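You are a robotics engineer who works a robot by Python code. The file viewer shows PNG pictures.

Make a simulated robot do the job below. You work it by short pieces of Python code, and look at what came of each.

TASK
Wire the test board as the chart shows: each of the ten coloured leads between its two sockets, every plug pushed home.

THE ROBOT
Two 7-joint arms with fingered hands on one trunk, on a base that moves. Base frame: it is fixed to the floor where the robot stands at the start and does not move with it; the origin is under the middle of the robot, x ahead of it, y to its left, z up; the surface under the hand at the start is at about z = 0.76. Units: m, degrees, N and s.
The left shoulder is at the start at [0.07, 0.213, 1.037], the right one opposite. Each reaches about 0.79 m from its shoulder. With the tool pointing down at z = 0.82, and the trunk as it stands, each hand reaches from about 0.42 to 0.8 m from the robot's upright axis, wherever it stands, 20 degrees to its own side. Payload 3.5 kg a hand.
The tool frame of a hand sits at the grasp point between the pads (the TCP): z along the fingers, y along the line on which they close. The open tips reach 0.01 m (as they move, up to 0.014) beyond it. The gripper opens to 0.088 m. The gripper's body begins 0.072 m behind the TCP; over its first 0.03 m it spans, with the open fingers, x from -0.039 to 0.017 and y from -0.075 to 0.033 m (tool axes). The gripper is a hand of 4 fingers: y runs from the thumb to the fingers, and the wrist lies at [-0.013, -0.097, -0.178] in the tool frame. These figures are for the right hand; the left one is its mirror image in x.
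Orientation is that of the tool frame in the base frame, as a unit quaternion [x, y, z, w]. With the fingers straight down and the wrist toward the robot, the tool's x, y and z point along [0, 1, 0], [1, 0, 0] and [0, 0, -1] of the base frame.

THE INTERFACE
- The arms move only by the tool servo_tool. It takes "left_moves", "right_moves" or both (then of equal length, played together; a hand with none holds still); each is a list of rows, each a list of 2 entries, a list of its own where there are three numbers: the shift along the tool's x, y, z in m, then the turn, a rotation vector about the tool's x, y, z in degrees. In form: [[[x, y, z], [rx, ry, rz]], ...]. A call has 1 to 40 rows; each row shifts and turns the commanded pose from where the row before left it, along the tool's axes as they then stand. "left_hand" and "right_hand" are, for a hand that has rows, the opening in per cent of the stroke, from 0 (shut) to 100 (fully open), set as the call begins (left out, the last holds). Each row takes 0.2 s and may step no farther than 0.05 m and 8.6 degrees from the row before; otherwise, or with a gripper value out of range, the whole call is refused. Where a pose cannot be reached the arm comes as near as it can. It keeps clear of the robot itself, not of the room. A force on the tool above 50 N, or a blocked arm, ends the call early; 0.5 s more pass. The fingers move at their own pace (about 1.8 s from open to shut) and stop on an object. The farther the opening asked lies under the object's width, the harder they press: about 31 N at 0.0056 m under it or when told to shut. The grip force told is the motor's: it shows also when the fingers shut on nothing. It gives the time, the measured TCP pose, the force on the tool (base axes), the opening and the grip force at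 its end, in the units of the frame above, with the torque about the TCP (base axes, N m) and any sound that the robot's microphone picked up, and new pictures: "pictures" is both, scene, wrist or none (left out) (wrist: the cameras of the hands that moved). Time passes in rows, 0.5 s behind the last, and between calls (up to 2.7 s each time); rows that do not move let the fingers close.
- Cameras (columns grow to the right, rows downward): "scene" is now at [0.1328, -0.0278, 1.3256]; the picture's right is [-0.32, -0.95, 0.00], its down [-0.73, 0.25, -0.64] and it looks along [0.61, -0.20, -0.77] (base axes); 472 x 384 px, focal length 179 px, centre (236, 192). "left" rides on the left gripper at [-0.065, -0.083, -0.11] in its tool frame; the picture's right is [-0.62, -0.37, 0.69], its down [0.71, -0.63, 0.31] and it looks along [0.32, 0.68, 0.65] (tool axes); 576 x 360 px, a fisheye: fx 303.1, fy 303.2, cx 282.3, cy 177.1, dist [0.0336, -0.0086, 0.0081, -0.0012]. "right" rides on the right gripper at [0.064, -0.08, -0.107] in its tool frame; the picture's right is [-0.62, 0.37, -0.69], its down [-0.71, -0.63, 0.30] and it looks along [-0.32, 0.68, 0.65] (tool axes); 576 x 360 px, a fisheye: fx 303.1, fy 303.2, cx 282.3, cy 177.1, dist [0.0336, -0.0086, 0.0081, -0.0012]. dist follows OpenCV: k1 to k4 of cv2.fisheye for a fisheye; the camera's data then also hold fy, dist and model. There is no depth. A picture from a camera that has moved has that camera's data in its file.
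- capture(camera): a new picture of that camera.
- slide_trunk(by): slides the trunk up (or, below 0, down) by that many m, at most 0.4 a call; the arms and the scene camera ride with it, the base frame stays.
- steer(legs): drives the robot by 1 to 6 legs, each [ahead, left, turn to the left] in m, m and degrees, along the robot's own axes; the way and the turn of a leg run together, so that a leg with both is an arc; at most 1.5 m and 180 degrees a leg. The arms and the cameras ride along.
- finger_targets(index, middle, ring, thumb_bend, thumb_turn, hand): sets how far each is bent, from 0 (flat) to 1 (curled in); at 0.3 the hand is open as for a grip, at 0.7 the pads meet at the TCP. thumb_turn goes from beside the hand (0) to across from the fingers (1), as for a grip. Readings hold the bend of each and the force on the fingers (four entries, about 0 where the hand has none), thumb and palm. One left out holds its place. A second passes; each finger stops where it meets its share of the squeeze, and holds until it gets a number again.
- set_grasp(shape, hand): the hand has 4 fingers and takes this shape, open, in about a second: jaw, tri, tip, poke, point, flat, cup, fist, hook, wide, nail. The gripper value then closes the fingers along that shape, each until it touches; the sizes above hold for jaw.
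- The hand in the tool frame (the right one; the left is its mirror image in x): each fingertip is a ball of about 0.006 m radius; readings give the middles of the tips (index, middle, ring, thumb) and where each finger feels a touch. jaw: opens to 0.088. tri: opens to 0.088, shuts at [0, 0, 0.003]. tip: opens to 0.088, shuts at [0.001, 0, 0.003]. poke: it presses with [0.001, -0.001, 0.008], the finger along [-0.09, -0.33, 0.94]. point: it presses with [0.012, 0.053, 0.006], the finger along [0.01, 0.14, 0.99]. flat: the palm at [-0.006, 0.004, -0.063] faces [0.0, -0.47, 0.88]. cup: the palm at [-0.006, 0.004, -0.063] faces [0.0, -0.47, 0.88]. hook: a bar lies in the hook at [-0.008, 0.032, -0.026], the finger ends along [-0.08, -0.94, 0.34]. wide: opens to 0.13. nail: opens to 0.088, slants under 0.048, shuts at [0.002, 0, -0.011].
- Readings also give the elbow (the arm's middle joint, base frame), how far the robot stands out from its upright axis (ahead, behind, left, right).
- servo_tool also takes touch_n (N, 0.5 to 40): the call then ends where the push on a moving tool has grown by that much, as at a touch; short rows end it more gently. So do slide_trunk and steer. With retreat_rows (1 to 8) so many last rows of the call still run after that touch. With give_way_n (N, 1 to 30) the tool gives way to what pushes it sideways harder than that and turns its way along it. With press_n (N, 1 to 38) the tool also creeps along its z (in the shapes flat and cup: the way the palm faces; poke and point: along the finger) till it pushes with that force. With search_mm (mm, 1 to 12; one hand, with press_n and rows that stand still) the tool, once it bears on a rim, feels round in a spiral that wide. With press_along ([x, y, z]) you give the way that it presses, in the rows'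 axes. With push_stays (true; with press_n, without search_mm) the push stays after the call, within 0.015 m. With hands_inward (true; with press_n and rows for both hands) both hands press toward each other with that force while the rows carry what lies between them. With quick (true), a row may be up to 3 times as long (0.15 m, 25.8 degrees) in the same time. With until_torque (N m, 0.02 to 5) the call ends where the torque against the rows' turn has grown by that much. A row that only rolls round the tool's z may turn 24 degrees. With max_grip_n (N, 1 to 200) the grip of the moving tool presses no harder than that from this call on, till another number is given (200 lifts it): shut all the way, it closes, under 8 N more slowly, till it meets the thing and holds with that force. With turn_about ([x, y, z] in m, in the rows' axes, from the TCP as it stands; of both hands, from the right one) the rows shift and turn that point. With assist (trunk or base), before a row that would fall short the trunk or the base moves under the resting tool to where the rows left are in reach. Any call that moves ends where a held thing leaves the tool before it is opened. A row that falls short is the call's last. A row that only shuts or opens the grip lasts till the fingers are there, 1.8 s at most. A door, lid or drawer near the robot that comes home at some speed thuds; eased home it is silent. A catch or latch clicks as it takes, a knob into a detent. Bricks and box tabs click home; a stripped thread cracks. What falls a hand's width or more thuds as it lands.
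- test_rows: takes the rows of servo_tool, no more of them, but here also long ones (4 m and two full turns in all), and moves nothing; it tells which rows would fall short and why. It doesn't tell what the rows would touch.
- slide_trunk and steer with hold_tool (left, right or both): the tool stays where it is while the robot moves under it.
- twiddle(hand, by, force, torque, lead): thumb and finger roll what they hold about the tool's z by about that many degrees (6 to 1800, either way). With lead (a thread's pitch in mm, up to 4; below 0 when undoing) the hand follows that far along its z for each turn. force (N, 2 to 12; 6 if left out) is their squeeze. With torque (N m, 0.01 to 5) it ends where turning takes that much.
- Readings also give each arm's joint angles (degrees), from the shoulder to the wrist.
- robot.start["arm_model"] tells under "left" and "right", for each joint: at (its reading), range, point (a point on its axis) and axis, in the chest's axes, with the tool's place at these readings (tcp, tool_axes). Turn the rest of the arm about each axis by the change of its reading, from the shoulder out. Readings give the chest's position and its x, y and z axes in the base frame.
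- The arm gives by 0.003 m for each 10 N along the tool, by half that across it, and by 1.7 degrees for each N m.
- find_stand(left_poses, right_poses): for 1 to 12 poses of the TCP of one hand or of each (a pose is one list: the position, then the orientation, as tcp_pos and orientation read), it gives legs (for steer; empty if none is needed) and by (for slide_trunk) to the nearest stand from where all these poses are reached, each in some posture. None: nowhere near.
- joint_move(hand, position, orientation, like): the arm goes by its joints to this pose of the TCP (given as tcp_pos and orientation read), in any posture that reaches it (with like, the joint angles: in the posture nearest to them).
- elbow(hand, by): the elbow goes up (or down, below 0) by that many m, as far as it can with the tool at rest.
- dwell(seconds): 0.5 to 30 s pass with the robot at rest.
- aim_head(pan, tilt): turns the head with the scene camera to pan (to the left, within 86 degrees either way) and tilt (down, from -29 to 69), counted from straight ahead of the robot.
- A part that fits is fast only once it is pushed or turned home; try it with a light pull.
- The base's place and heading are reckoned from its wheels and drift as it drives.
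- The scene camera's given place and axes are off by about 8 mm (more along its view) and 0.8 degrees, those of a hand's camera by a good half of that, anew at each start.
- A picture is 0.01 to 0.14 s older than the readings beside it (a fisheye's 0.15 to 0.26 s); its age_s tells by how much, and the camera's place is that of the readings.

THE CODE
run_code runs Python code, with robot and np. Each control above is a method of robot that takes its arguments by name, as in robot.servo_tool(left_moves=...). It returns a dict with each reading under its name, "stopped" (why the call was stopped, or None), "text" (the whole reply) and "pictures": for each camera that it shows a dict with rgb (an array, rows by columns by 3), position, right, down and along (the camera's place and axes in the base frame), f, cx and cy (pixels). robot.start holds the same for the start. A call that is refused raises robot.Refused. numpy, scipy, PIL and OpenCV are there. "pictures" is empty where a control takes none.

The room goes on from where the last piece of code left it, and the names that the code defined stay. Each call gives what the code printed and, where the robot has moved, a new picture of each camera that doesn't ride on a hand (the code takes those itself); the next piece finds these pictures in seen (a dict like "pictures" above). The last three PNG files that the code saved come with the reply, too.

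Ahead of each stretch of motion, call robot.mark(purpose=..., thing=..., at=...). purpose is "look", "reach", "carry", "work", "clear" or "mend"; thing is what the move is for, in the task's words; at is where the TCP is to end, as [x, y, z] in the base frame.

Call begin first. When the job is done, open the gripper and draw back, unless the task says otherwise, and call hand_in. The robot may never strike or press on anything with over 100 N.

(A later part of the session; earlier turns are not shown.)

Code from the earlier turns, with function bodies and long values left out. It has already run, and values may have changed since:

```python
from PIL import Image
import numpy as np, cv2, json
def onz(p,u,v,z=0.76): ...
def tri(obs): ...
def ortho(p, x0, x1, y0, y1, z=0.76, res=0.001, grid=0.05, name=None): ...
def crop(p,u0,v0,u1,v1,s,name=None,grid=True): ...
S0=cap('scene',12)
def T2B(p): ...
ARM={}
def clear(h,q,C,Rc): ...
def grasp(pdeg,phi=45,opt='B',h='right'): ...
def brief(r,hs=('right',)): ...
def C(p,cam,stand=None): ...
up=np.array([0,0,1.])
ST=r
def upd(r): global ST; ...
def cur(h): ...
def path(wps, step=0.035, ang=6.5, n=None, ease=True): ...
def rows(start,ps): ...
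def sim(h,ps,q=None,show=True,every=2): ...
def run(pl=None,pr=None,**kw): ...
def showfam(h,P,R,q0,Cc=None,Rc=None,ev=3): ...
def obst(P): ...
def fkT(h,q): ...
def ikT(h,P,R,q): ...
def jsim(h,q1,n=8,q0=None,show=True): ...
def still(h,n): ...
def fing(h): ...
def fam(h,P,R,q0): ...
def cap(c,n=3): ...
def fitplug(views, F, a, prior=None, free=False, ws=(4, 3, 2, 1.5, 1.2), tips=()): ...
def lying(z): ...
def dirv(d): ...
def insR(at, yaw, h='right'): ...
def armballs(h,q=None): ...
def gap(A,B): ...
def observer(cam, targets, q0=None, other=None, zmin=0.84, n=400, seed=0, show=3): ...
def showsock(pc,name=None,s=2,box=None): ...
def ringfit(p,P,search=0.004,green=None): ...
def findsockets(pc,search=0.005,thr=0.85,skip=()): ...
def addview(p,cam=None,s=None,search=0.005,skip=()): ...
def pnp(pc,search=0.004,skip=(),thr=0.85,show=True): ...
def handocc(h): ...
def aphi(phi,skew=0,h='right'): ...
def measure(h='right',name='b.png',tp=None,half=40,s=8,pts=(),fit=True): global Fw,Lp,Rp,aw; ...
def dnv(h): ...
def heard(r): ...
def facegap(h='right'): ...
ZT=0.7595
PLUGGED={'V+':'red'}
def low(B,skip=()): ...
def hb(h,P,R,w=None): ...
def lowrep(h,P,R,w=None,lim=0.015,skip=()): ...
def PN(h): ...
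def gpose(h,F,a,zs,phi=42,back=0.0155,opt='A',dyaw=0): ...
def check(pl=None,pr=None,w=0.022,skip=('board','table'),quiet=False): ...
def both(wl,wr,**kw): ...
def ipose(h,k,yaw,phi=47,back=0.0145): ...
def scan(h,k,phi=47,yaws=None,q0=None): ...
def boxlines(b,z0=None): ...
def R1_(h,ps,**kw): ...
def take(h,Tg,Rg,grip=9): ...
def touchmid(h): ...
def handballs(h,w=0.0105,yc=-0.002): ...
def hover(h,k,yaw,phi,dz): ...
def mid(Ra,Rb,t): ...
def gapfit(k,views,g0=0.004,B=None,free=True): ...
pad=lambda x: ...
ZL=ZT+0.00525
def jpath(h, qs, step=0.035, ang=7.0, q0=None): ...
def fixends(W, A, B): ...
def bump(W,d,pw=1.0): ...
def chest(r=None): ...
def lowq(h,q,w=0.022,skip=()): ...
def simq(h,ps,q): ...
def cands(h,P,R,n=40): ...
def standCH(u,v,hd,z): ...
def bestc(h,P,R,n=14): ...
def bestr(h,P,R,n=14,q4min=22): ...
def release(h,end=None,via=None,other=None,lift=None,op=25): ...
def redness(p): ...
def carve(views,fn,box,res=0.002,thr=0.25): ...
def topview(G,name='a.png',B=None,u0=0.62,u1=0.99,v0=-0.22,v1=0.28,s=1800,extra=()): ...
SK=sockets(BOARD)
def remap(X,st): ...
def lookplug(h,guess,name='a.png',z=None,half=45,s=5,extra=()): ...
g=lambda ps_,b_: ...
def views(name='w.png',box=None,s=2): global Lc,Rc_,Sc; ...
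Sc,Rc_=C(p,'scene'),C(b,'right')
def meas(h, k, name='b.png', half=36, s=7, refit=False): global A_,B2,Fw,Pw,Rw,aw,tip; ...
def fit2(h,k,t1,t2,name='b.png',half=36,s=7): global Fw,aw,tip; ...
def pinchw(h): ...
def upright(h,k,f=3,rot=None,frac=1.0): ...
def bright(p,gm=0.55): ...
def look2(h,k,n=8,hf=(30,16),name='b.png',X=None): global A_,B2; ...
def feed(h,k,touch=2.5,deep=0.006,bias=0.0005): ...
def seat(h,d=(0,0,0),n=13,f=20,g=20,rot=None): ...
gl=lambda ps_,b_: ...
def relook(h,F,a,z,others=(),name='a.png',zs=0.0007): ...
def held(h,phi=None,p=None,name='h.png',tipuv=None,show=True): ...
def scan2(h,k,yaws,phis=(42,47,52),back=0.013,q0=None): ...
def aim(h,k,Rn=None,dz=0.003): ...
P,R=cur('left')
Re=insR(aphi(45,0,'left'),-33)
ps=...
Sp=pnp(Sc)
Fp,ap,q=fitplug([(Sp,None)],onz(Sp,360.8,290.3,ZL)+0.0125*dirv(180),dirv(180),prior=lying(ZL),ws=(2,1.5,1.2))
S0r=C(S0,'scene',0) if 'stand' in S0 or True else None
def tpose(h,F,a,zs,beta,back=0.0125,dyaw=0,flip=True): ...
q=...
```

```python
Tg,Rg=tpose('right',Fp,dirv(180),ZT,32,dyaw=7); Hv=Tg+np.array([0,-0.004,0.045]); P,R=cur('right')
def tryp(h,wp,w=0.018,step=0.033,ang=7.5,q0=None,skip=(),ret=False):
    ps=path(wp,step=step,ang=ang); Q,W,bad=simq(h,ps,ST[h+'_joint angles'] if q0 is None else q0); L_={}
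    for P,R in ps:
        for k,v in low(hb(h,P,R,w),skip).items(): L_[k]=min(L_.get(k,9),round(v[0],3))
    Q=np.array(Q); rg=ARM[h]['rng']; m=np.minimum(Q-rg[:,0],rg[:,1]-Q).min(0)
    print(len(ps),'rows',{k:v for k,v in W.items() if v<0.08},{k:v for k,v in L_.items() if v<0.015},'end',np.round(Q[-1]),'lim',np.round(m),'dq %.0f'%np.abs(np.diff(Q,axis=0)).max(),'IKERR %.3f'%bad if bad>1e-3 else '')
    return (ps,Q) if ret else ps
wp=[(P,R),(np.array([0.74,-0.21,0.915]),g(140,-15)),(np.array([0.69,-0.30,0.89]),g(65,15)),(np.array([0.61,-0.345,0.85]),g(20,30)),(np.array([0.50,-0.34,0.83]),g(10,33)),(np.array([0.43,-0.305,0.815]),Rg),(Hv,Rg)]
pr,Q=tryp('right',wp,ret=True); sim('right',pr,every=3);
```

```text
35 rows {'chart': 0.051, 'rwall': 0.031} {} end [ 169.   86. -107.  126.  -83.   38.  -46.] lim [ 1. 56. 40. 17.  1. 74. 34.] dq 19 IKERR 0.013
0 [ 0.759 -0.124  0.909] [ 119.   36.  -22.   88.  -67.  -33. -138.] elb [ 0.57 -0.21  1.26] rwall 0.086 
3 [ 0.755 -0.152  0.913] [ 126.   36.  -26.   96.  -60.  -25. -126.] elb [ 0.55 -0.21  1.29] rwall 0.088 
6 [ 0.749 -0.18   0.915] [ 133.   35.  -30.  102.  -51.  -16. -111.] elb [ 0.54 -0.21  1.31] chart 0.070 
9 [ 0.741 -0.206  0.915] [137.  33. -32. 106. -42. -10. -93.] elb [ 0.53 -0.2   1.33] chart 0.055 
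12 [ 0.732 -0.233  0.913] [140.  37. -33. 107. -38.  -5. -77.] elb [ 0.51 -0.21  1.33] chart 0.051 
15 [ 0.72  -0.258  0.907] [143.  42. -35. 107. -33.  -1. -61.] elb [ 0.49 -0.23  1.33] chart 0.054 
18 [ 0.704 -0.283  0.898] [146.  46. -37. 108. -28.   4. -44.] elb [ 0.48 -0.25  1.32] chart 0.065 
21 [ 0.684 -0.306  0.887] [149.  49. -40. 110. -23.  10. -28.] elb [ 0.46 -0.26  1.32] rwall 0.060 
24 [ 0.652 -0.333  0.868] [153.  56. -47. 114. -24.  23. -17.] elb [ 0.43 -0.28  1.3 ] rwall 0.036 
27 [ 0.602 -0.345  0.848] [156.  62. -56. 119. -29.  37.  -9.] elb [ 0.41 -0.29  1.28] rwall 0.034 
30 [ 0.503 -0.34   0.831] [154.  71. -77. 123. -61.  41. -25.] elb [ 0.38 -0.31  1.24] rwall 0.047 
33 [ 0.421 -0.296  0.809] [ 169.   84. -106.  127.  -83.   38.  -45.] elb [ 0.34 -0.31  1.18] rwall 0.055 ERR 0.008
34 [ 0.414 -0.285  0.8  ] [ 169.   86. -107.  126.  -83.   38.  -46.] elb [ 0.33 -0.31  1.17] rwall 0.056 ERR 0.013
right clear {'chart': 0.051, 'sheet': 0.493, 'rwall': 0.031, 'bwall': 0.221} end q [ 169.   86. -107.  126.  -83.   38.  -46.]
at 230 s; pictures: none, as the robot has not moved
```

```python
ps=pr+path([(Hv,Rg),(Tg,Rg)],step=0.015,ease=False)
t=robot.test_rows(right_moves=rows(cur('right'),ps)); print(t['text'][:500])
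showfam('right',Hv,Rg,np.array([95,130,4,122,-45,30,-66.]),ev=4)
```

```text
right hand would fall short: row 34, 35 (row 34: joint 1, 5 at its end (1 is at the shoulder); short by 0.015 m and 0.0 degrees; another posture of the arm reaches the last pose; with assist the robot looks for a place from which the rows are in reach)
right fingertips at the last pose, as now bent (base frame): [[0.315, -0.4, 0.763], [0.295, -0.377, 0.783], [0.279, -0.371, 0.782], [0.319, -0.365, 0.764]]
[ 70.  99.  -3. 127. -83.  35. -55.] [ 0.288 -0.305  1.165] {'chart': 0.061, 'rwall': 0.064}
[ 72. 112.   6. 128. -68.  32. -58.] [ 0.233 -0.286  1.181] {'chart': 0.061, 'rwall': 0.083}
[ 78. 126.  13. 129. -52.  29. -62.] [ 0.175 -0.251  1.184] {'chart': 0.061, 'rwall': 0.105}
[ 84. 140.  19. 129. -36.  26. -66.] [ 0.127 -0.204  1.172] {'chart': 0.061, 'rwall': 0.105}
at 230 s; pictures: scene
```

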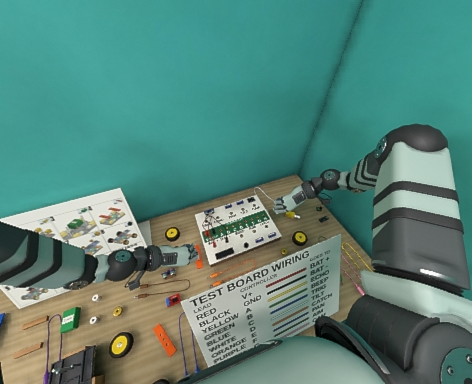

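```python
for zc,bc,yc in ((0.81,30,10),(0.81,20,10),(0.82,25,25),(0.80,35,0)):
    wp=[(P,R),(np.array([0.74,-0.21,0.90]),g(140,-15)),(np.array([0.69,-0.30,0.86]),g(65,15)),(np.array([0.61,-0.345,zc+0.01]),g(yc+10,bc)),(np.array([0.50,-0.34,zc]),g(yc,bc)),(np.array([0.43,-0.305,0.805]),Rg),(Hv,Rg)]
    print(zc,bc,yc); ps=tryp('right',wp)
qh=np.array([78,126,13,129,-52,29,-62.]); qh,e=ikT('right',Hv,Rg,qh)
print(jsim('right',qh,10))
Q,W,bad=simq('right',path([(Hv,Rg),(Tg,Rg)],step=0.01),qh); print(np.round(Q[-1]),W,bad)
```

```text
0.81 30 10
35 rows {'chart': 0.049, 'rwall': 0.031} {} end [ 169.   86. -107.  126.  -83.   38.  -46.] lim [ 1. 57. 40. 18.  1. 71. 34.] dq 28 IKERR 0.013
0.81 20 10
35 rows {'chart': 0.049, 'rwall': 0.034} {} end [ 169.   86. -107.  126.  -83.   38.  -46.] lim [ 1. 57. 40. 18.  1. 67. 34.] dq 29 IKERR 0.013
0.82 25 25
33 rows {'chart': 0.049, 'rwall': 0.025} {} end [ 169.   86. -107.  126.  -83.   38.  -46.] lim [ 1. 57. 40. 18.  1. 76. 34.] dq 21 IKERR 0.013
0.8 35 0
36 rows {'chart': 0.049, 'rwall': 0.036} {} end [ 169.   86. -107.  126.  -83.   38.  -46.] lim [ 1. 57. 40. 18.  1. 63. 34.] dq 36 IKERR 0.013
[ 0.757 -0.118  0.909] {'rwall': 0.088}
[ 0.735 -0.128  0.877] {'chart': 0.076, 'rwall': 0.08}
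[ 0.71  -0.139  0.85 ] {'chart': 0.029, 'rwall': 0.08}
[ 0.682 -0.151  0.827] {'chart': 0.003, 'rwall': 0.079}
[ 0.653 -0.166  0.809] {'chart': -0.019, 'rwall': 0.065}
[ 0.62  -0.183  0.795] {'chart': -0.035, 'rwall': 0.057}
[ 0.585 -0.202  0.785] {'chart': -0.026, 'rwall': 0.056}
[ 0.547 -0.222  0.78 ] {'chart': -0.008, 'rwall': 0.062}
[ 0.506 -0.243  0.781] {'chart': 0.01, 'rwall': 0.075}
[ 0.461 -0.265  0.787] {'chart': 0.031, 'rwall': 0.094}
[ 0.414 -0.285  0.8  ] {'chart': 0.061}
{'chart': -0.035, 'sheet': 0.489, 'rwall': 0.056, 'bwall': 0.221}
[ 93. 128.   1. 120. -51.  28. -63.] {'chart': 0.039, 'sheet': 0.628, 'rwall': 0.106, 'bwall': 0.565} 0.0001201835917050115
at 230 s; pictures: none, as the robot has not moved
```

```python
for M,ym,bm in (((0.58,-0.345,0.85),15,31),((0.52,-0.34,0.84),12,32),((0.55,-0.345,0.87),12,32)):
    wp=[(P,R),(np.array([0.74,-0.21,0.915]),g(140,-15)),(np.array([0.69,-0.30,0.89]),g(65,15)),(np.array([0.63,-0.342,0.865]),g(25,29)),(np.array(M),g(ym,bm))]
    pr,Q=tryp('right',wp,ret=True); Hv2=Hv+0.01*up; qh,e=ikT('right',Hv2,Rg,np.array([78,120,10,129,-58,29,-60.]))
    print(jsim('right',qh,8,q0=Q[-1],show=M[0]==0.52),min((lowq('right',Q[-1]+(qh-Q[-1])*t) for t in np.linspace(0,1,13)),key=lambda x:x[1]))
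```

```text
29 rows {'chart': 0.051, 'rwall': 0.033} {} end [157.  62. -61. 122. -33.  40.  -9.] lim [13. 56. 86. 22. 17. 75. 34.] dq 7 
{'chart': -0.042, 'sheet': 0.585, 'rwall': 0.038, 'bwall': 0.408} ('table', -0.012)
31 rows {'chart': 0.051, 'rwall': 0.031} {} end [157.  67. -75. 125. -55.  40. -22.] lim [13. 56. 72. 19. 17. 75. 34.] dq 12 
[ 0.52 -0.34  0.84] {'chart': 0.061, 'rwall': 0.046}
[ 0.522 -0.283  0.8  ] {'chart': 0.021, 'rwall': 0.058}
[ 0.517 -0.235  0.774] {'chart': -0.012, 'rwall': 0.055}
[ 0.507 -0.201  0.759] {'chart': -0.024, 'rwall': 0.055}
[ 0.496 -0.185  0.753] {'chart': -0.024, 'rwall': 0.06}
[ 0.481 -0.187  0.755] {'chart': -0.022, 'rwall': 0.067}
[ 0.463 -0.207  0.764] {'chart': -0.004, 'rwall': 0.077}
[ 0.44  -0.241  0.781] {'chart': 0.028, 'rwall': 0.09}
[ 0.414 -0.285  0.81 ] {'chart': 0.065}
{'chart': -0.024, 'sheet': 0.607, 'rwall': 0.046, 'bwall': 0.465} ('table', -0.009)
30 rows {'chart': 0.051, 'rwall': 0.033} {} end [160.  59. -71. 127. -43.  40. -12.] lim [10. 56. 76. 17. 17. 75. 34.] dq 9 
{'chart': -0.041, 'sheet': 0.583, 'rwall': 0.041, 'bwall': 0.434} ('table', -0.006)
at 230 s; pictures: none, as the robot has not moved
```

```python
qs=np.array(ST['right_joint angles'],float); out=[]
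for M,ym,bm in (((0.62,-0.35,0.88),20,28),((0.66,-0.345,0.90),30,25),((0.60,-0.35,0.90),15,30)):
    M=np.array(M); Rm=g(ym,bm); wp=[(M,Rm),(np.array([0.50,-0.34,0.84]),g(10,33)),(np.array([0.43,-0.305,0.815]),Rg),(Hv,Rg),(Tg,Rg)]; ps=path(wp,step=0.02)
    for q in fam('right',M,Rm,np.array([110,70,-10,118,-30,40,-10.]))[::3]:
        Q,W,bad=simq('right',ps,q); Wj=jsim('right',q,12,q0=qs,show=False); lo=min((lowq('right',qs+(q-qs)*t) for t in np.linspace(0,1,13)),key=lambda x:x[1]); Q=np.array(Q)
        if bad<1e-3 and min(W.values())>0.015 and min(Wj.values())>0.0: print(M,np.round(q),'j',Wj['chart'],Wj['rwall'],lo,'| s',W['chart'],W['rwall'],np.round(Q[-1]),'q5min %.0f'%Q[:,4].min())
```

```text
at 230 s; pictures: none, as the robot has not moved
```

```python
for M,ym,bm in (((0.62,-0.35,0.88),20,28),((0.70,-0.33,0.90),40,20)):
    M=np.array(M); Rm=g(ym,bm); wp=[(M,Rm),(np.array([0.60,-0.35,0.86]),g(15,30)),(np.array([0.50,-0.34,0.84]),g(10,33)),(np.array([0.43,-0.305,0.815]),Rg),(Hv,Rg),(Tg,Rg)]; ps=path(wp,step=0.02)
    for q in fam('right',M,Rm,np.array([110,70,-10,118,-30,40,-10.]))[::4]:
        Q,W,bad=simq('right',ps,q); Wj=jsim('right',q,12,q0=qs,show=False); lo=min((lowq('right',qs+(q-qs)*t) for t in np.linspace(0,1,13)),key=lambda x:x[1]); Q=np.array(Q)
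        print(M,np.round(q),'j',Wj['chart'],Wj['rwall'],lo,'| s',W['chart'],W['rwall'],np.round(Q[-1]),'%.3f'%bad)
# the way back out of the wanted posture
qg,e=ikT('right',Tg,Rg,np.array([93,128,1,120,-51,28,-63.]))
wp=[(Tg,Rg),(Hv,Rg),(np.array([0.43,-0.305,0.815]),Rg),(np.array([0.50,-0.34,0.84]),g(10,33)),(np.array([0.62,-0.35,0.88]),g(20,28)),(np.array([0.70,-0.33,0.90]),g(40,20)),(np.array([0.74,-0.21,0.915]),g(140,-15)),cur('right')]
sim('right',path(wp,step=0.03),q=qg,every=3);
```

```text
[ 0.62 -0.35  0.88] [169.  59. -56. 121. -13.  33.  -5.] j 0.06 0.027 ('sCATCH', 0.105) | s 0.039 0.03 [115. 101. -44. 118. -80.  37. -54.] 0.013
[ 0.62 -0.35  0.88] [153.  52. -52. 121. -23.  34.   1.] j 0.047 0.029 ('sCATCH', 0.105) | s 0.039 0.03 [115. 101. -44. 118. -80.  37. -54.] 0.013
[ 0.62 -0.35  0.88] [137.  42. -52. 120. -36.  36.   9.] j 0.033 0.029 ('wheelR', 0.085) | s 0.039 0.03 [115. 101. -44. 118. -80.  37. -54.] 0.013
[ 0.62 -0.35  0.88] [121.  32. -56. 119. -50.  40.  18.] j 0.02 0.029 ('wheelR', 0.065) | s 0.039 0.03 [115. 101. -44. 118. -80.  37. -54.] 0.013
[ 0.62 -0.35  0.88] [105.  22. -63. 118. -65.  46.  26.] j 0.006 0.029 ('wheelR', 0.048) | s 0.039 0.03 [115. 101. -44. 118. -80.  37. -54.] 0.013
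[ 0.62 -0.35  0.88] [ 89.  15. -73. 116. -80.  53.  34.] j -0.003 0.029 ('wheelR', 0.029) | s 0.039 0.03 [115. 101. -44. 118. -80.  37. -54.] 0.013
[ 0.7  -0.33  0.9 ] [ 85.   5. -86. 104. -83.  47.  38.] j 0.025 0.039 ('wheelR', 0.037) | s 0.037 0.029 [115. 101. -44. 118. -80.  37. -54.] 0.013
[ 0.7  -0.33  0.9 ] [100.   9. -72. 106. -69.  37.  30.] j 0.027 0.039 ('wheelR', 0.054) | s 0.039 0.029 [115. 101. -44. 118. -80.  37. -54.] 0.013
[ 0.7  -0.33  0.9 ] [115.  17. -58. 108. -53.  29.  20.] j 0.039 0.039 ('wheelR', 0.071) | s 0.039 0.029 [115. 101. -44. 118. -80.  37. -54.] 0.013
[ 0.7  -0.33  0.9 ] [129.  27. -47. 110. -37.  23.  11.] j 0.051 0.039 ('wheelR', 0.088) | s 0.039 0.029 [115. 101. -44. 118. -80.  37. -54.] 0.013
[ 0.7  -0.33  0.9 ] [141.  39. -39. 111. -21.  19.   1.] j 0.061 0.039 ('motorR', 0.103) | s 0.039 0.029 [115. 101. -44. 118. -80.  37. -54.] 0.013
[ 0.7  -0.33  0.9 ] [154.  51. -34. 111.  -5.  18.  -9.] j 0.071 0.039 ('sCATCH', 0.105) | s 0.039 0.029 [115. 101. -44. 118. -80.  37. -54.] 0.013
[ 0.7  -0.33  0.9 ] [169.  63. -33. 111.   9.  18. -18.] j 0.082 0.039 ('sCATCH', 0.105) | s 0.039 0.029 [115. 101. -44. 118. -80.  37. -54.] 0.013
0 [ 0.414 -0.282  0.775] [ 87. 126.   5. 124. -52.  28. -63.] elb [ 0.17 -0.25  1.16] chart 0.048 
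3 [ 0.453 -0.321  0.825] [ 62. 121.  35. 128. -43.  32. -47.] elb [ 0.21 -0.27  1.22] chart 0.063 
6 [ 0.533 -0.345  0.852] [ 56. 119.  63. 126. -16.  35. -32.] elb [ 0.24 -0.28  1.23] rwall 0.041 
9 [ 0.617 -0.35   0.879] [ 57. 112.  86. 121.  14.  33. -21.] elb [ 0.27 -0.3   1.22] rwall 0.029 
12 [ 0.695 -0.333  0.899] [ 60. 101. 100. 111.  33.  24. -31.] elb [ 0.32 -0.31  1.19] rwall 0.036 
15 [ 0.712 -0.313  0.904] [ 60.  99. 102. 110.  31.  18. -50.] elb [ 0.33 -0.31  1.19] rwall 0.056 
18 [ 0.721 -0.292  0.909] [ 60.  98. 103. 110.  28.  12. -68.] elb [ 0.33 -0.31  1.19] rwall 0.056 
21 [ 0.728 -0.27   0.912] [ 60.  97. 105. 109.  29.   5. -85.] elb [ 0.34 -0.31  1.18] rwall 0.055 
24 [ 0.732 -0.248  0.914] [  61.   94.  107.  108.   34.   -1. -101.] elb [ 0.35 -0.31  1.18] chart 0.053 
27 [ 0.737 -0.225  0.915] [  62.   90.  110.  107.   41.   -5. -117.] elb [ 0.37 -0.31  1.17] chart 0.051 
30 [ 0.742 -0.202  0.915] [  63.   87.  111.  105.   45.  -10. -134.] elb [ 0.39 -0.31  1.16] rwall 0.056 
33 [ 0.748 -0.178  0.914] [  62.   86.  109.  104.   40.  -20. -151.] elb [ 0.39 -0.31  1.16] rwall 0.056 
36 [ 0.753 -0.154  0.912] [  62.   82.  108.  100.   41.  -29. -169.] elb [ 0.41 -0.31  1.15] rwall 0.059 
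39 [ 0.757 -0.13   0.91 ] [ 126.   70.   22.   97.    8.  -43. -171.] elb [ 0.45 -0.29  1.22] rwall 0.073 
41 [ 0.759 -0.118  0.908] [ 125.   62.   13.   95.   -6.  -48. -171.] elb [ 0.48 -0.28  1.24] rwall 0.087 
right clear {'chart': 0.048, 'sheet': 0.489, 'rwall': 0.028, 'bwall': 0.219} end q [ 125.   62.   13.   95.   -6.  -48. -171.]
at 230 s; pictures: none, as the robot has not moved
```

```python
C1,RC1=chest()
for du,dz in ((0,0.095),(-0.08,0),(-0.08,0.06),(-0.14,0),(-0.14,0.06)):
    CH=(C1+np.array([du,0,dz]),RC1); P0=P+np.array([du,0,dz]); print('du',du,'dz',dz)
    if du>-0.1: wp=[(P0,R),(np.array([0.72,-0.22,0.93]),g(140,-15)),(np.array([0.68,-0.30,0.88]),g(65,15))]
    else: wp=[(P0,R),(np.array([0.68,-0.22,0.93]),g(140,-15)),(np.array([0.67,-0.30,0.88]),g(65,15))]
    wp+=[(np.array([0.61,-0.345,0.835]),g(20,30)),(np.array([0.50,-0.34,0.82]),g(10,33)),(np.array([0.43,-0.305,0.81]),Rg),(Hv,Rg),(Tg,Rg)]
    ps,Q=tryp('right',wp,ret=True,skip=('table',))
CH=None
```

```text
du 0 dz 0.095
36 rows {'chart': 0.039, 'rwall': 0.032} {} end [122. 126. -28.  97. -54.  27. -55.] lim [ 45.  21. 119.  36.  17.  78.  33.] dq 9 
du -0.08 dz 0
36 rows {'chart': 0.039, 'rwall': 0.032} {} end [144.  95. -60. 120. -69.  49. -49.] lim [22. 52. 84. 15.  8. 64. 35.] dq 17 
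du -0.08 dz 0.06
36 rows {'chart': 0.039, 'rwall': 0.032} {} end [131. 113. -34. 108. -54.  42. -52.] lim [ 39.  34. 113.  27.  17.  66.  35.] dq 15 
du -0.14 dz 0
36 rows {'chart': 0.005, 'rwall': 0.032} {} end [136.  95. -37. 119. -49.  55. -41.] lim [ 25.  52. 102.  17.  17.  57.  35.] dq 20 
du -0.14 dz 0.06
36 rows {'chart': 0.013, 'rwall': 0.032} {} end [136. 118. -23. 107. -40.  45. -56.] lim [ 34.  29. 124.  28.  17.  63.  35.] dq 21
at 230 s; pictures: none, as the robot has not moved
```

```python
robot.mark(purpose='reach',thing='pink lead (it blocks the yellow plugs)',at=list(T2B(Tg)))
r=upd(robot.slide_trunk(by=0.09)); brief(r,('left','right')); P,R=cur('right')
wp=[(P,R),(np.array([0.73,-0.22,0.95]),g(140,-15)),(np.array([0.68,-0.30,0.885]),g(65,15)),(np.array([0.61,-0.342,0.838]),g(20,30)),(np.array([0.50,-0.337,0.822]),g(10,33)),(np.array([0.435,-0.305,0.812]),Rg),(Hv,Rg)]
pr,Q=tryp('right',wp,ret=True); t=robot.test_rows(right_moves=rows(cur('right'),pr+path([(Hv,Rg),(Tg,Rg)],step=0.02,ease=False))); print(t['text'][:200])
if 'every row' in t['text']:
    r=run(pr=pr+[pr[-1]],right_hand=19); print({k:round(v,3) for k,v in clear('right',np.array(r['right_joint angles']),*chest()).items()})
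    o,pcr=lookplug('right',[(Fp,dirv(180)),(Fp+np.array([0,-0.029,0]),dirv(180)),(Fp+np.array([0,-0.057,0]),dirv(180))],s=4)
```

```text
t 231.9 stopped None base [0.3423, 0.1115, -18.5] chest [0.3439, 0.1079, 1.2655]
left T [0.7156 0.2278 0.9764] F [1.1, 0.5, 0.7] w 0.0228 gf 0.1 q [118.0, 14.2, 3.2, 122.1, -46.2, 4.8, -151.2] elbT [0.644 0.465 1.374]
right T [ 0.7587 -0.1175  0.9975] F [-0.5, 0.1, -0.7] w 0.0218 gf 0.0 q [118.0, 35.3, -21.3, 87.6, -67.9, -34.5, -140.7] elbT [ 0.567 -0.207  1.354]
35 rows {'chart': 0.047, 'rwall': 0.034} {} end [118. 112. -37. 108. -67.  34. -52.] lim [ 42.  35. 110.  36.  17.  75.  33.] dq 9 
every row is in reach
right fingertips at the last pose, as now bent (base frame): [[0.315, -0.401, 0.763], [0.296, -0.377, 0.783], [0.28, -0.372, 0.782], [0.32, -0.366, 0.764]]
t 239.4 stopped None base [0.3423, 0.1115, -18.5] chest [0.3398, 0.1098, 1.267]
right T [ 0.413  -0.2846  0.7987] F [-0.1, -0.1, -0.3] w 0.0166 gf 0.0 q [117.4, 113.2, -35.5, 107.2, -66.4, 33.0, -52.2] elbT [ 0.239 -0.276  1.186]
  err right [-1.2  0.7 -1.7] [ 0.  -0.1 -0.2]
{'chart': 0.064, 'sheet': 0.669, 'rwall': 0.093, 'bwall': 0.568}
[ 0.402  -0.2804  0.7648] yaw -178.2 [(11, 9)]
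[ 0.4027 -0.3124  0.7647] yaw -178.9 [(15, 15)]
[ 0.3955 -0.3389  0.7647] yaw -174.0 [(2, 2)]
at 239 s; pictures: scene, a.png
```

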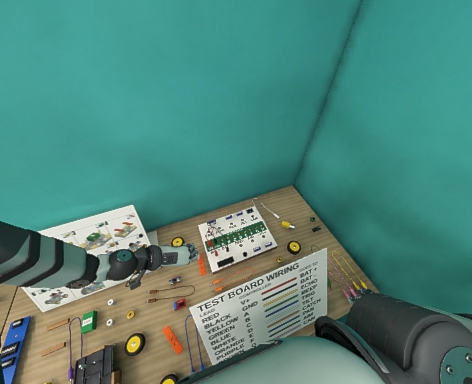

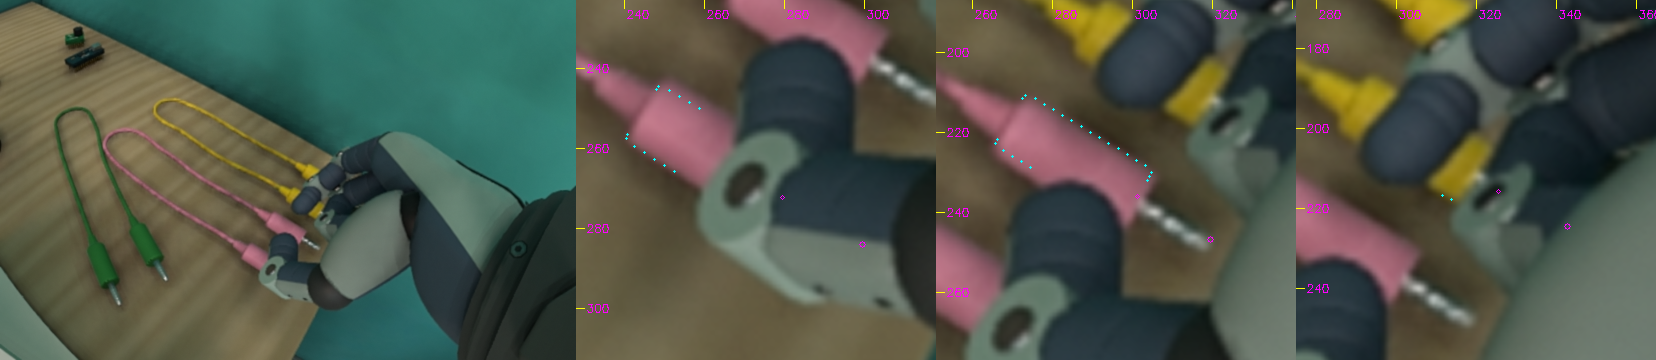

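```python
Fp,ap=o[0]; Tg,Rg=tpose('right',Fp,dirv(181),ZT,32,dyaw=5); Tg=Tg+np.array([0,0.001,0]); print(np.round(Tg-cur('right')[0],4))
def take(h,Tg,Rg,grip=9):
    P,R=cur(h); dz=P[2]-Tg[2]
    ps=path([(P,R),(Tg+0.012*up,Rg),(Tg+0.004*up,Rg)],step=0.006,ease=False) if dz>0.016 else []
    ps+=[(Tg+(0.004-0.002*k)*up,Rg) for k in range(1,7)]
    r=R1_(h,ps,touch_n=2.5); z=float((cur(h)[0]+cur(h)[1]@PN(h))[2]); print('touch z of pinch',round(z,4),'vs plan',round(float((Tg+Rg@PN(h))[2]),4)); fing(h)
    if z>(Tg+Rg@PN(h))[2]+0.003: print('STOPPED HIGH'); return False
    r=R1_(h,still(h,3),**{h+'_hand':0},max_grip_n=grip,press_n=2.5,press_along=dnv(h)); fing(h); return True
take('right',Tg,Rg); b=cap('right'); Image.fromarray(np.hstack([b['rgb'],crop(b,240,160,360,280,3)])).save('a.png')
```

```text
[ 0.0056  0.0037 -0.0433]
t 241.7 stopped stopped in row 8 (right hand): the force on the tool changed by as much as was asked; the commanded pose now lies on the row's line, as far along as the tool got base [0.3423, 0.1115, -18.5] chest [0.3396, 0.1098, 1.267]
right T [ 0.4218 -0.2815  0.765 ] F [1.0, -0.6, 1.1] w 0.0166 gf 0.1 q [124.7, 119.4, -36.1, 100.7, -60.2, 31.8, -52.4] elbT [ 0.227 -0.258  1.158]
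  err right [ 3.2 -0.7 17.6] [ 0.1 -0.3  0.2]
touch z of pinch 0.7753 vs plan 0.7657
right ff [1.1, 0.0, 0.1, 0.1, 0.0, 0.1] tips [0.0017, 0.0155, -0.0102] [0.0026, -0.0142, -0.0114] ['right_touch: [[-0.0037, 0.0292, -0.0137], -, -, -]']
STOPPED HIGH
at 242 s; pictures: scene, a.png
```

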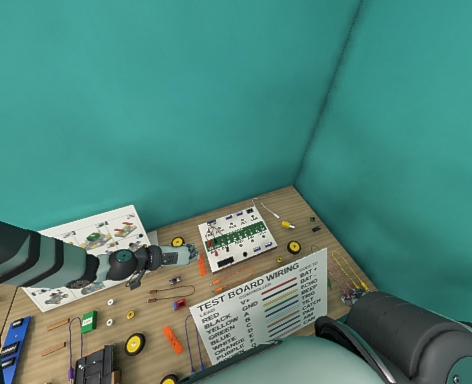

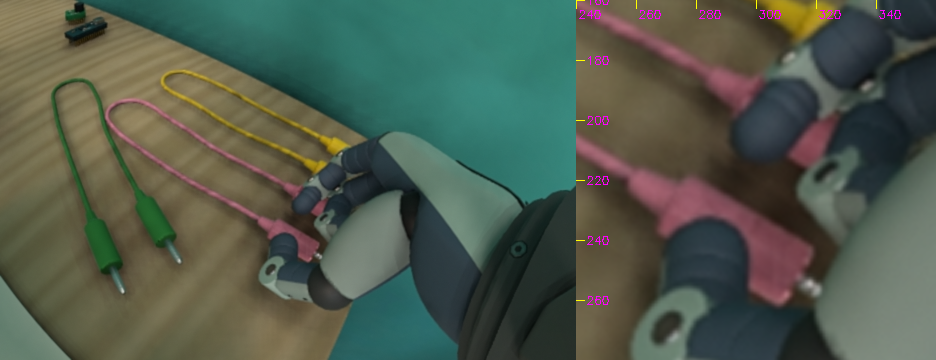

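```python
P,R=cur('right'); D=[(-0.001,0.004,0.002),(-0.002,0.0085,0.001),(-0.002,0.009,-0.002),(-0.002,0.009,-0.005),(-0.002,0.006,-0.0055),(-0.002,0.003,-0.006),(-0.002,0.002,-0.008),(-0.002,0.002,-0.010),(-0.002,0.003,-0.012),(-0.002,0.003,-0.014)]
robot.mark(purpose='reach',thing='pink lead (it blocks the yellow plugs)',at=list(T2B(Tg)))
r=run(pr=[(P+np.array(d),R) for d in D],touch_n=3.5); print('pinch',cur('right')[0]+cur('right')[1]@PN('right')); fing('right')
b=cap('right'); Image.fromarray(np.hstack([b['rgb'],crop(b,240,160,360,280,3)])).save('a.png')
```

```text
t 244.3 stopped stopped in row 10 (right hand): the force on the tool changed by as much as was asked; the commanded pose now lies on the row's line, as far along as the tool got base [0.3423, 0.1115, -18.5] chest [0.3395, 0.1101, 1.267]
right T [ 0.4174 -0.2801  0.7573] F [0.1, -0.4, 0.8] w 0.0165 gf 0.1 q [126.0, 121.2, -36.5, 98.7, -59.3, 31.2, -52.2] elbT [ 0.224 -0.254  1.148]
  err right [-2.4 -1.5  6.3] [ 0.1  0.1 -0.3]
pinch [ 0.41332601 -0.27850025  0.76761836]
right ff [0.1, 0.3, 0.0, 0.1, 0.2, 0.0] tips [0.0017, 0.0155, -0.0102] [0.0026, -0.0142, -0.0114] []
at 244 s; pictures: scene, a.png
```

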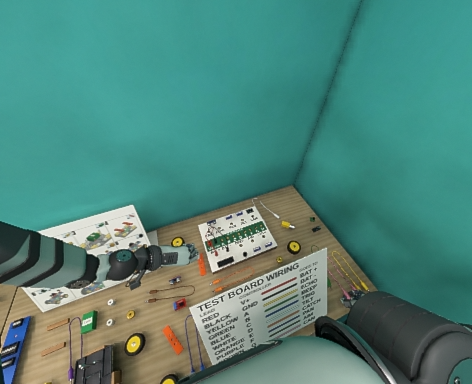

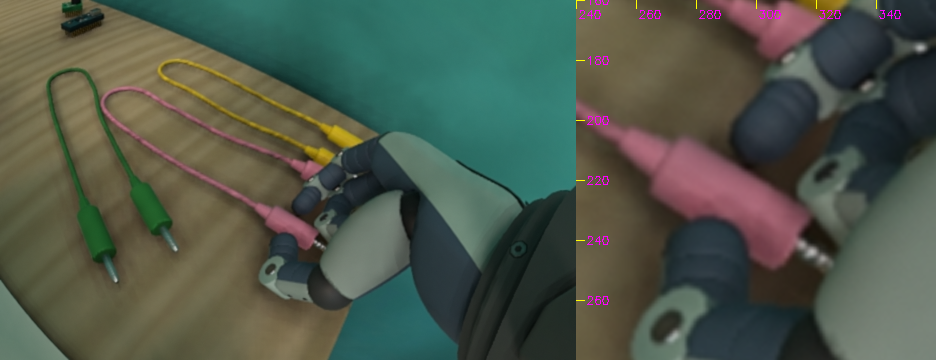

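```python
h='right'; r=R1_(h,still(h,2),press_n=2.5,press_along=dnv(h)) if False else None
r=R1_(h,still(h,4),right_hand=0,max_grip_n=9,press_n=3,press_along=dnv(h)); fing(h); print('pinch',cur(h)[0]+cur(h)[1]@PN(h))
b=cap('right'); Image.fromarray(np.hstack([b['rgb'],crop(b,240,160,360,280,3)])).save('a.png')
P,R=cur('right')
wp=[(P,R),(P+np.array([0.002,-0.002,0.025]),R),(np.array([0.455,-0.31,0.835]),R),(np.array([0.53,-0.335,0.93]),g(8,30)),(np.array([0.64,-0.33,1.04]),g(8,22)),(np.array([0.76,-0.315,1.10]),g(8,15)),(np.array([0.84,-0.305,1.11]),g(8,12))]
pr=tryp('right',wp,w=0.012,step=0.022,skip=('table',))
```

```text
t 246.6 stopped None base [0.3423, 0.1115, -18.5] chest [0.3406, 0.11, 1.2665]
right T [ 0.4192 -0.279   0.7556] F [1.0, 0.0, 2.9] w 0.0082 gf 9.2 q [126.3, 121.5, -36.6, 98.4, -59.2, 31.1, -52.3] elbT [ 0.223 -0.253  1.15 ]
  err right [ 1.8  1.  -1.7] [-0.1 -0.  -0. ]
right ff [7.1, 0.0, 0.0, 0.0, 7.0, 0.0] tips [0.0028, 0.0071, -0.0104] [0.0028, -0.0124, -0.0117] ['right_touch: [[0.0017, 0.0054, -0.0098], -, -, [0.0027, -0.0081, -0.0119]]']
pinch [ 0.41510964 -0.27744974  0.76591391]
29 rows {'chart': 0.038, 'rwall': 0.054} {} end [122.  -8. -52.  86. -19. -19.  79.] lim [42. 13. 89. 13. 11. 62. 93.] dq 10
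at 247 s; pictures: scene, a.png
```

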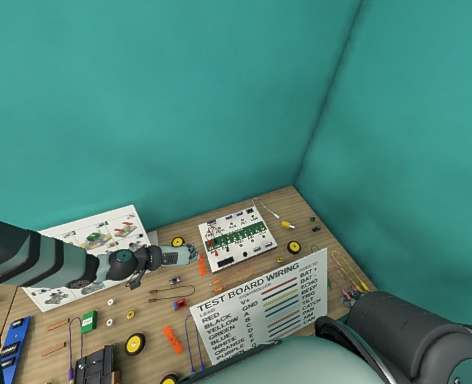

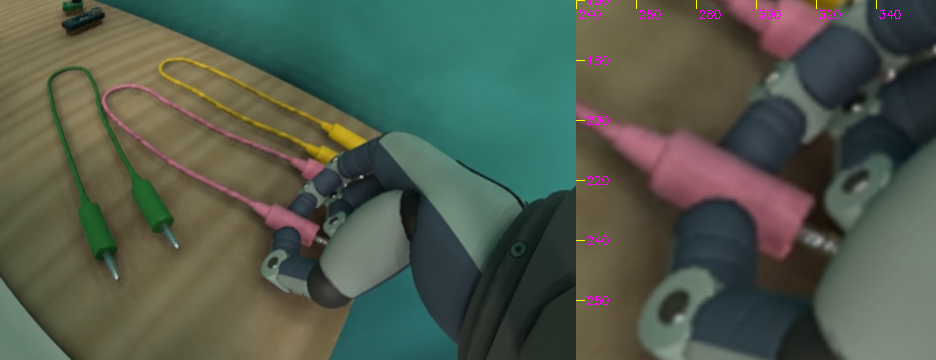

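```python
wp=[(P,R),(P+np.array([0.002,-0.002,0.025]),R),(np.array([0.45,-0.31,0.845]),R),(np.array([0.52,-0.332,0.96]),g(8,30)),(np.array([0.62,-0.325,1.075]),g(10,22)),(np.array([0.73,-0.31,1.12]),g(15,15)),(np.array([0.83,-0.305,1.11]),g(20,12))]
pr,Q=tryp('right',wp,w=0.012,step=0.022,skip=('table',),ret=True); t=robot.test_rows(right_moves=rows(cur('right'),pr)); print(t['text'][:200])
if 'every row' in t['text']:
    robot.mark(purpose='carry',thing='pink lead, out of the way of the yellow plugs',at=list(T2B(pr[-1][0])))
    r=run(pr=pr); fing('right'); print(heard(r))
    S_=[robot.capture(camera='scene')['pictures']['scene']['rgb'] for i in range(1)]; views(box=(220,130,400,320))
```

```text
29 rows {'chart': 0.038, 'rwall': 0.056} {} end [109. -13. -77.  88. -46.  -2.  81.] lim [46.  7. 66.  8.  1. 63. 91.] dq 10 
every row is in reach
right fingertips at the last pose, as now bent (base frame): [[0.716, -0.528, 1.118], [0.698, -0.519, 1.153], [0.683, -0.518, 1.155], [0.715, -0.508, 1.119]]
t 253.4 stopped None base [0.3423, 0.1115, -18.5] chest [0.343, 0.1099, 1.2669]
right T [ 0.8288 -0.3021  1.106 ] F [0.1, 0.5, -0.3] w 0.007 gf 4.8 q [119.1, -10.7, -61.6, 92.3, -32.8, -5.6, 71.1] elbT [ 0.622 -0.     1.396]
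  err right [-1.2  2.9 -4. ] [ 0.1  0.1 -0.1]
right ff [4.0, 0.1, 0.0, 0.1, 4.0, 0.1] tips [0.003, 0.008, -0.0106] [0.0028, -0.0124, -0.0117] ['right_touch: [[0.0026, 0.0049, -0.0098], -, -, [0.0016, -0.0075, -0.0118]]']
[]
at 255 s; pictures: scene, w.png
```

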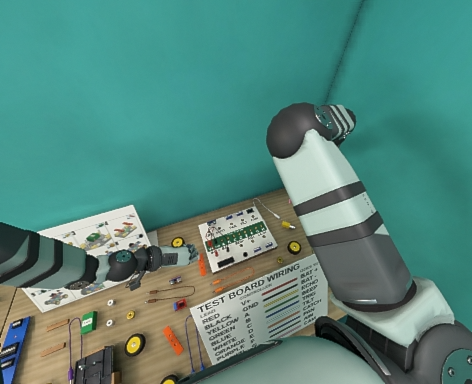

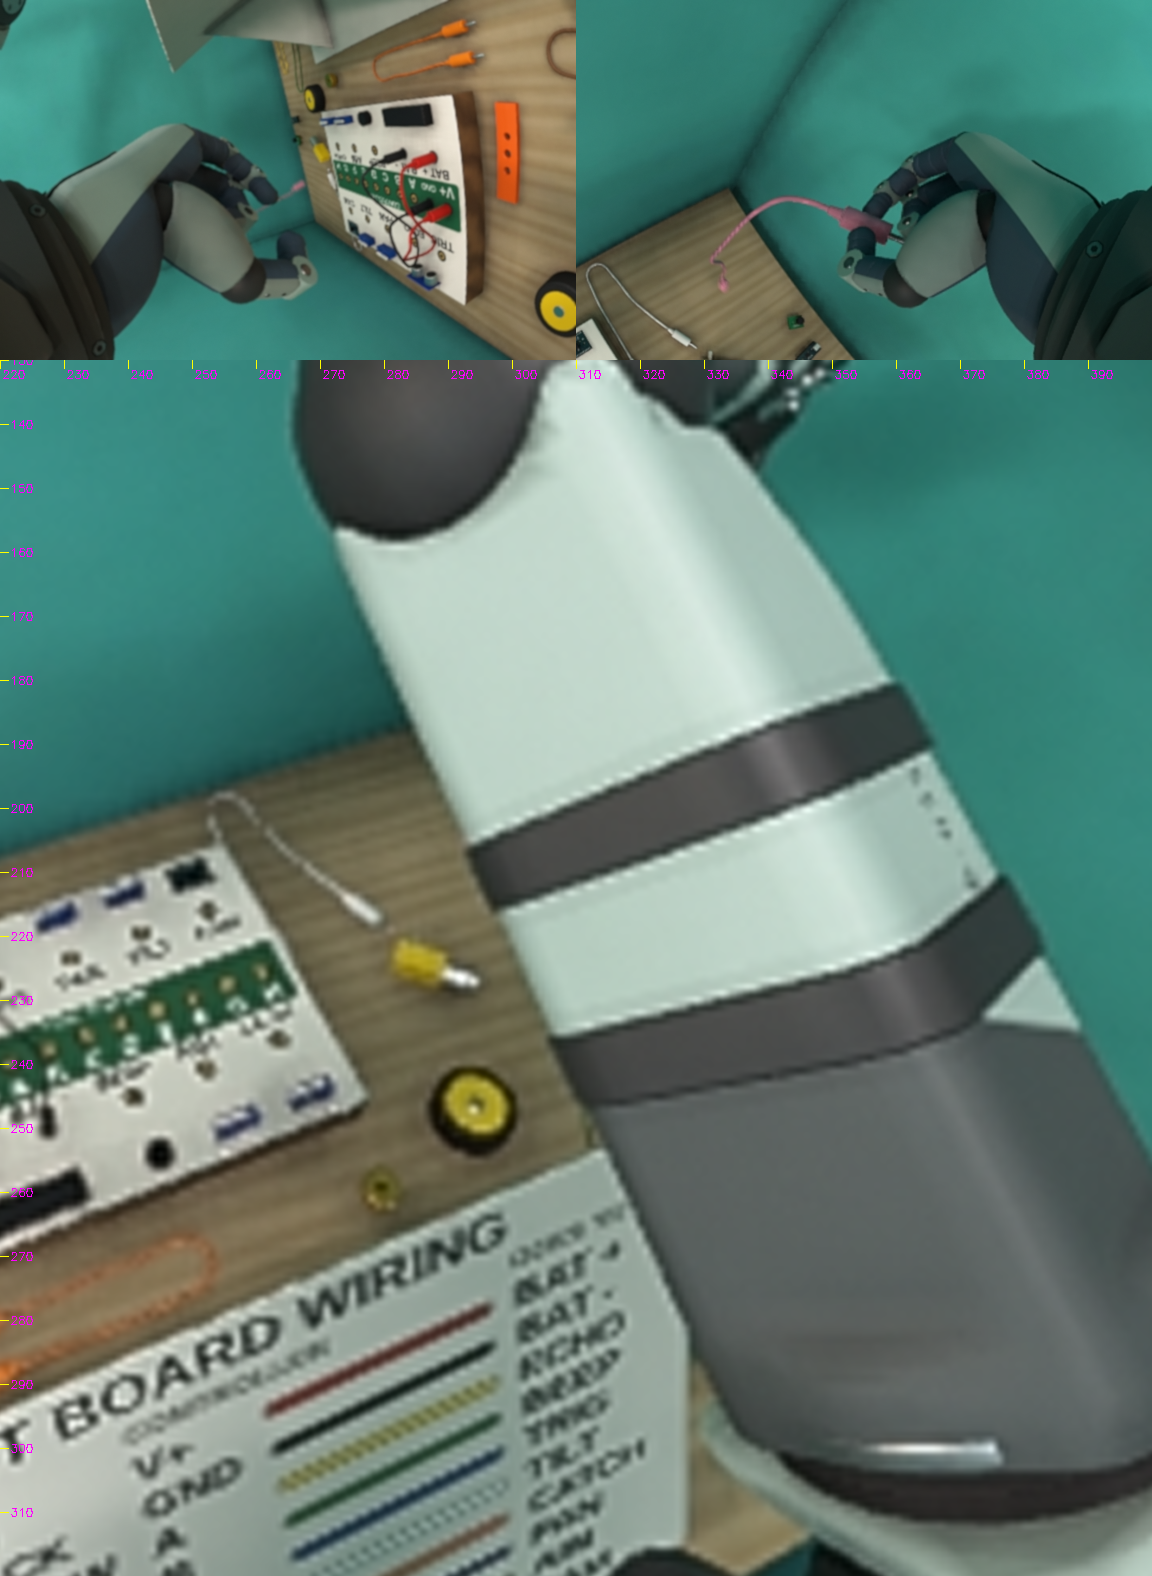

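```python
X,e=tri([(Rc_,147,287),(Lc,298,186)]); P,R=cur('right'); print(X,e,X-P)
Te,Re=tpose('right',np.array([0.635,-0.315,ZL]),dirv(183),ZT,32)
wp=[(P,R),(np.array([0.835,-0.305,1.06]),g(18,15)),(np.array([0.79,-0.308,0.99]),g(14,22)),(np.array([0.73,-0.308,0.90]),g(8,29)),(np.array([0.675,-0.312,0.82]),Re),(Te+np.array([0.002,0,0.012]),Re)]
pr,Q=tryp('right',wp,w=0.012,step=0.02,ang=4,skip=('table',),ret=True); print(Te)
```

```text
[ 0.8444597  -0.29119342  0.8167355 ] [array([3.2, 2.7]), array([0.8, 2.2])] [ 0.01568659  0.01091481 -0.2892645 ]
21 rows {'chart': -0.025, 'rwall': 0.073} {} end [ 72.   8. -25.  91.  17.  48. 113.] lim [53. 13. 86. 38. 52. 67. 59.] dq 5 
[ 0.65143968 -0.31614118  0.75537526]
at 255 s; pictures: none, as the robot has not moved
```

```python
qs=np.array(ST['right_joint angles'],float); He=Te+0.04*up+np.array([0.01,0,0])
for q in fam('right',He,Re,np.array([115,60,-20,95,-20,45,10.]))[::3]:
    Wj=jsim('right',q,12,show=False); Q,W,bad=simq('right',path([(He,Re),(Te,Re)],step=0.01),q)
    if Wj['chart']>0.02 and W['chart']>0.02: print(np.round(q),Wj['chart'],Wj['rwall'],W['chart'],W['rwall'],[np.round(fkT('right',qs+(q-qs)*t)[0],2).tolist() for t in (0.2,0.4,0.6,0.8)])
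```

```text
at 255 s; pictures: none, as the robot has not moved
```

```python
for q in fam('right',He,Re,np.array([115,60,-20,95,-20,45,10.]))[::4]:
    Wj=jsim('right',q,12,show=False); Q,W,bad=simq('right',path([(He,Re),(Te,Re)],step=0.01),q)
    print(np.round(q),Wj['chart'],Wj['rwall'],W['chart'],W['rwall'],[np.round(fkT('right',qs+(q-qs)*t)[0],2).tolist() for t in (0.2,0.4,0.6,0.8)])
for (ue,ve,ye,be) in ((0.64,-0.345,183,25),(0.64,-0.32,215,20),(0.64,-0.32,230,15),(0.645,-0.33,200,12)):
    Te_,Re_=tpose('right',np.array([ue,ve,ZL]),dirv(ye),ZT,be)
    wp=[(P,R),(np.array([0.835,-0.305,1.06]),mid(R,Re_,0.15)),(np.array([0.79,-0.308,0.99]),mid(R,Re_,0.4)),(np.array([0.73,-0.308,0.90]),mid(R,Re_,0.7)),(Te_+np.array([0.02,0,0.06]),Re_),(Te_,Re_)]
    print(ue,ve,ye,be); ps=tryp('right',wp,w=0.012,step=0.02,ang=4,skip=('table',))
```

```text
[ 39. -20. -80.  97.   7.  42. 171.] -0.057 0.03 -0.068 0.073 [[0.81, -0.34, 1.04], [0.78, -0.36, 0.97], [0.75, -0.37, 0.91], [0.72, -0.35, 0.86]]
[ 52. -17. -64.  96.  10.  44. 155.] -0.036 0.045 -0.055 0.073 [[0.82, -0.33, 1.03], [0.79, -0.34, 0.97], [0.76, -0.35, 0.91], [0.72, -0.34, 0.85]]
[ 63. -10. -49.  96.  12.  45. 140.] -0.026 0.054 -0.043 0.073 [[0.82, -0.32, 1.03], [0.8, -0.33, 0.96], [0.77, -0.34, 0.9], [0.72, -0.33, 0.84]]
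[ 72.  -1. -36.  96.  14.  47. 124.] -0.018 0.058 -0.034 0.073 [[0.82, -0.32, 1.03], [0.8, -0.33, 0.96], [0.77, -0.33, 0.89], [0.72, -0.33, 0.84]]
[ 79.   9. -26.  96.  14.  49. 108.] -0.012 0.06 -0.027 0.073 [[0.82, -0.32, 1.03], [0.8, -0.32, 0.95], [0.76, -0.33, 0.89], [0.71, -0.33, 0.84]]
[ 84.  20. -17.  96.  14.  51.  92.] -0.007 0.06 -0.019 0.073 [[0.82, -0.31, 1.02], [0.79, -0.32, 0.94], [0.75, -0.32, 0.88], [0.71, -0.32, 0.83]]
[87. 30. -8. 96. 12. 53. 76.] -0.0 0.061 -0.012 0.073 [[0.81, -0.31, 1.01], [0.78, -0.32, 0.93], [0.75, -0.32, 0.87], [0.7, -0.32, 0.82]]
[89. 41. -0. 97.  9. 54. 60.] 0.006 0.064 -0.001 0.073 [[0.81, -0.31, 1.0], [0.78, -0.31, 0.92], [0.74, -0.31, 0.85], [0.7, -0.31, 0.81]]
[88. 51.  9. 97.  6. 55. 44.] 0.007 0.069 0.007 0.073 [[0.8, -0.31, 0.99], [0.76, -0.3, 0.9], [0.73, -0.29, 0.84], [0.69, -0.29, 0.8]]
[84. 61. 21. 97.  2. 55. 28.] 0.002 0.073 0.007 0.073 [[0.79, -0.29, 0.97], [0.75, -0.27, 0.87], [0.72, -0.26, 0.81], [0.69, -0.27, 0.79]]
[74. 69. 37. 97. -1. 55. 14.] -0.016 0.073 0.007 0.073 [[0.78, -0.27, 0.94], [0.73, -0.23, 0.83], [0.7, -0.2, 0.78], [0.69, -0.23, 0.77]]
[62. 73. 53. 97. -4. 55.  5.] -0.036 0.072 0.007 0.073 [[0.77, -0.25, 0.91], [0.71, -0.18, 0.8], [0.69, -0.15, 0.75], [0.68, -0.2, 0.75]]
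[49. 75. 69. 97. -5. 55. -2.] -0.046 0.071 0.007 0.072 [[0.76, -0.22, 0.88], [0.69, -0.13, 0.77], [0.67, -0.09, 0.73], [0.68, -0.16, 0.74]]
[35. 75. 85. 97. -6. 55. -7.] -0.06 0.071 0.007 0.072 [[0.74, -0.19, 0.85], [0.67, -0.07, 0.74], [0.66, -0.04, 0.72], [0.67, -0.13, 0.73]]
[ 21.  75. 101.  97.  -8.  55. -12.] -0.071 0.072 0.007 0.073 [[0.73, -0.17, 0.83], [0.64, -0.02, 0.73], [0.64, 0.01, 0.71], [0.67, -0.11, 0.72]]
[  8.  74. 117.  96.  -9.  54. -18.] -0.076 0.073 0.007 0.073 [[0.71, -0.13, 0.81], [0.62, 0.03, 0.72], [0.63, 0.06, 0.71], [0.67, -0.09, 0.72]]
[ -4.  71. 133.  96. -10.  54. -26.] -0.081 0.073 0.007 0.073 [[0.7, -0.1, 0.79], [0.6, 0.09, 0.72], [0.63, 0.11, 0.72], [0.67, -0.06, 0.72]]
[-14.  67. 146.  96. -11.  53. -34.] -0.082 0.073 0.007 0.073 [[0.69, -0.07, 0.78], [0.58, 0.14, 0.73], [0.63, 0.16, 0.74], [0.68, -0.04, 0.72]]
0.64 -0.345 183 25
22 rows {'chart': -0.003, 'rwall': 0.043} {} end [ 70.   8. -33.  84.   7.  38. 108.] lim [53. 13. 86. 40. 52. 77. 64.] dq 4 
0.64 -0.32 215 20
22 rows {'chart': 0.007, 'rwall': 0.058} {} end [ 71.  16. -36.  84. -24.  53.  56.] lim [ 53.  13.  86.  43.  50.  62. 100.] dq 4 
0.64 -0.32 230 15
22 rows {'chart': 0.019, 'rwall': 0.058} {'pcb2': 0.012} end [ 70.  18. -41.  80. -39.  52.  34.] lim [ 53.  13.  86.  45.  35.  63. 101.] dq 5 
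0.645 -0.33 200 12
22 rows {'chart': 0.011, 'rwall': 0.055} {'pcb2': 0.012} end [ 72.   5. -39.  86.  -4.  36.  85.] lim [53. 13. 86. 42. 52. 78. 87.] dq 4
at 255 s; pictures: none, as the robot has not moved
```

```python
Te,Re=tpose('right',np.array([0.632,-0.338,ZL]),dirv(200),ZT,22); He=Te+np.array([0.02,0.005,0.05]); print(Te,lowrep('right',Te,Re,0.02,lim=0.02))
for q in fam('right',He,Re,np.array([115,60,-20,95,-20,45,10.]))[::3]:
    Wj=jsim('right',q,12,show=False); Q,W,bad=simq('right',path([(He,Re),(Te,Re)],step=0.01),q)
    if Wj['chart']>0.03: print(np.round(q),Wj['chart'],Wj['rwall'],W['chart'],W['rwall'],[np.round(fkT('right',qs+(q-qs)*t)[0],2).tolist() for t in (0.2,0.4,0.6,0.8)])
```

```text
[ 0.64631517 -0.33491806  0.75486228] {'table': (-0.001, 17)}
[ 85.  17. -32.  94. -13.  47.  65.] 0.031 0.05 0.006 0.045 [[0.82, -0.31, 1.03], [0.79, -0.32, 0.96], [0.76, -0.32, 0.89], [0.72, -0.33, 0.84]]
[ 89.  26. -25.  94. -13.  46.  53.] 0.04 0.05 0.018 0.045 [[0.81, -0.31, 1.02], [0.79, -0.32, 0.95], [0.75, -0.32, 0.89], [0.71, -0.32, 0.84]]
[ 93.  34. -18.  94. -12.  44.  41.] 0.047 0.05 0.031 0.045 [[0.81, -0.31, 1.02], [0.78, -0.31, 0.94], [0.74, -0.32, 0.88], [0.71, -0.32, 0.84]]
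[ 95.  44. -10.  95. -10.  43.  29.] 0.048 0.05 0.043 0.045 [[0.8, -0.31, 1.01], [0.77, -0.31, 0.93], [0.74, -0.31, 0.87], [0.7, -0.32, 0.83]]
[96. 54. -1. 95. -8. 42. 17.] 0.048 0.05 0.048 0.045 [[0.8, -0.31, 1.0], [0.76, -0.31, 0.92], [0.73, -0.3, 0.86], [0.7, -0.31, 0.82]]
[95. 63. 10. 95. -5. 41.  5.] 0.046 0.05 0.048 0.045 [[0.79, -0.31, 0.99], [0.75, -0.29, 0.9], [0.72, -0.28, 0.84], [0.69, -0.29, 0.81]]
[89. 70. 22. 95. -3. 41. -4.] 0.036 0.05 0.048 0.045 [[0.78, -0.3, 0.97], [0.74, -0.27, 0.87], [0.71, -0.25, 0.82], [0.69, -0.27, 0.8]]
at 255 s; pictures: none, as the robot has not moved
```

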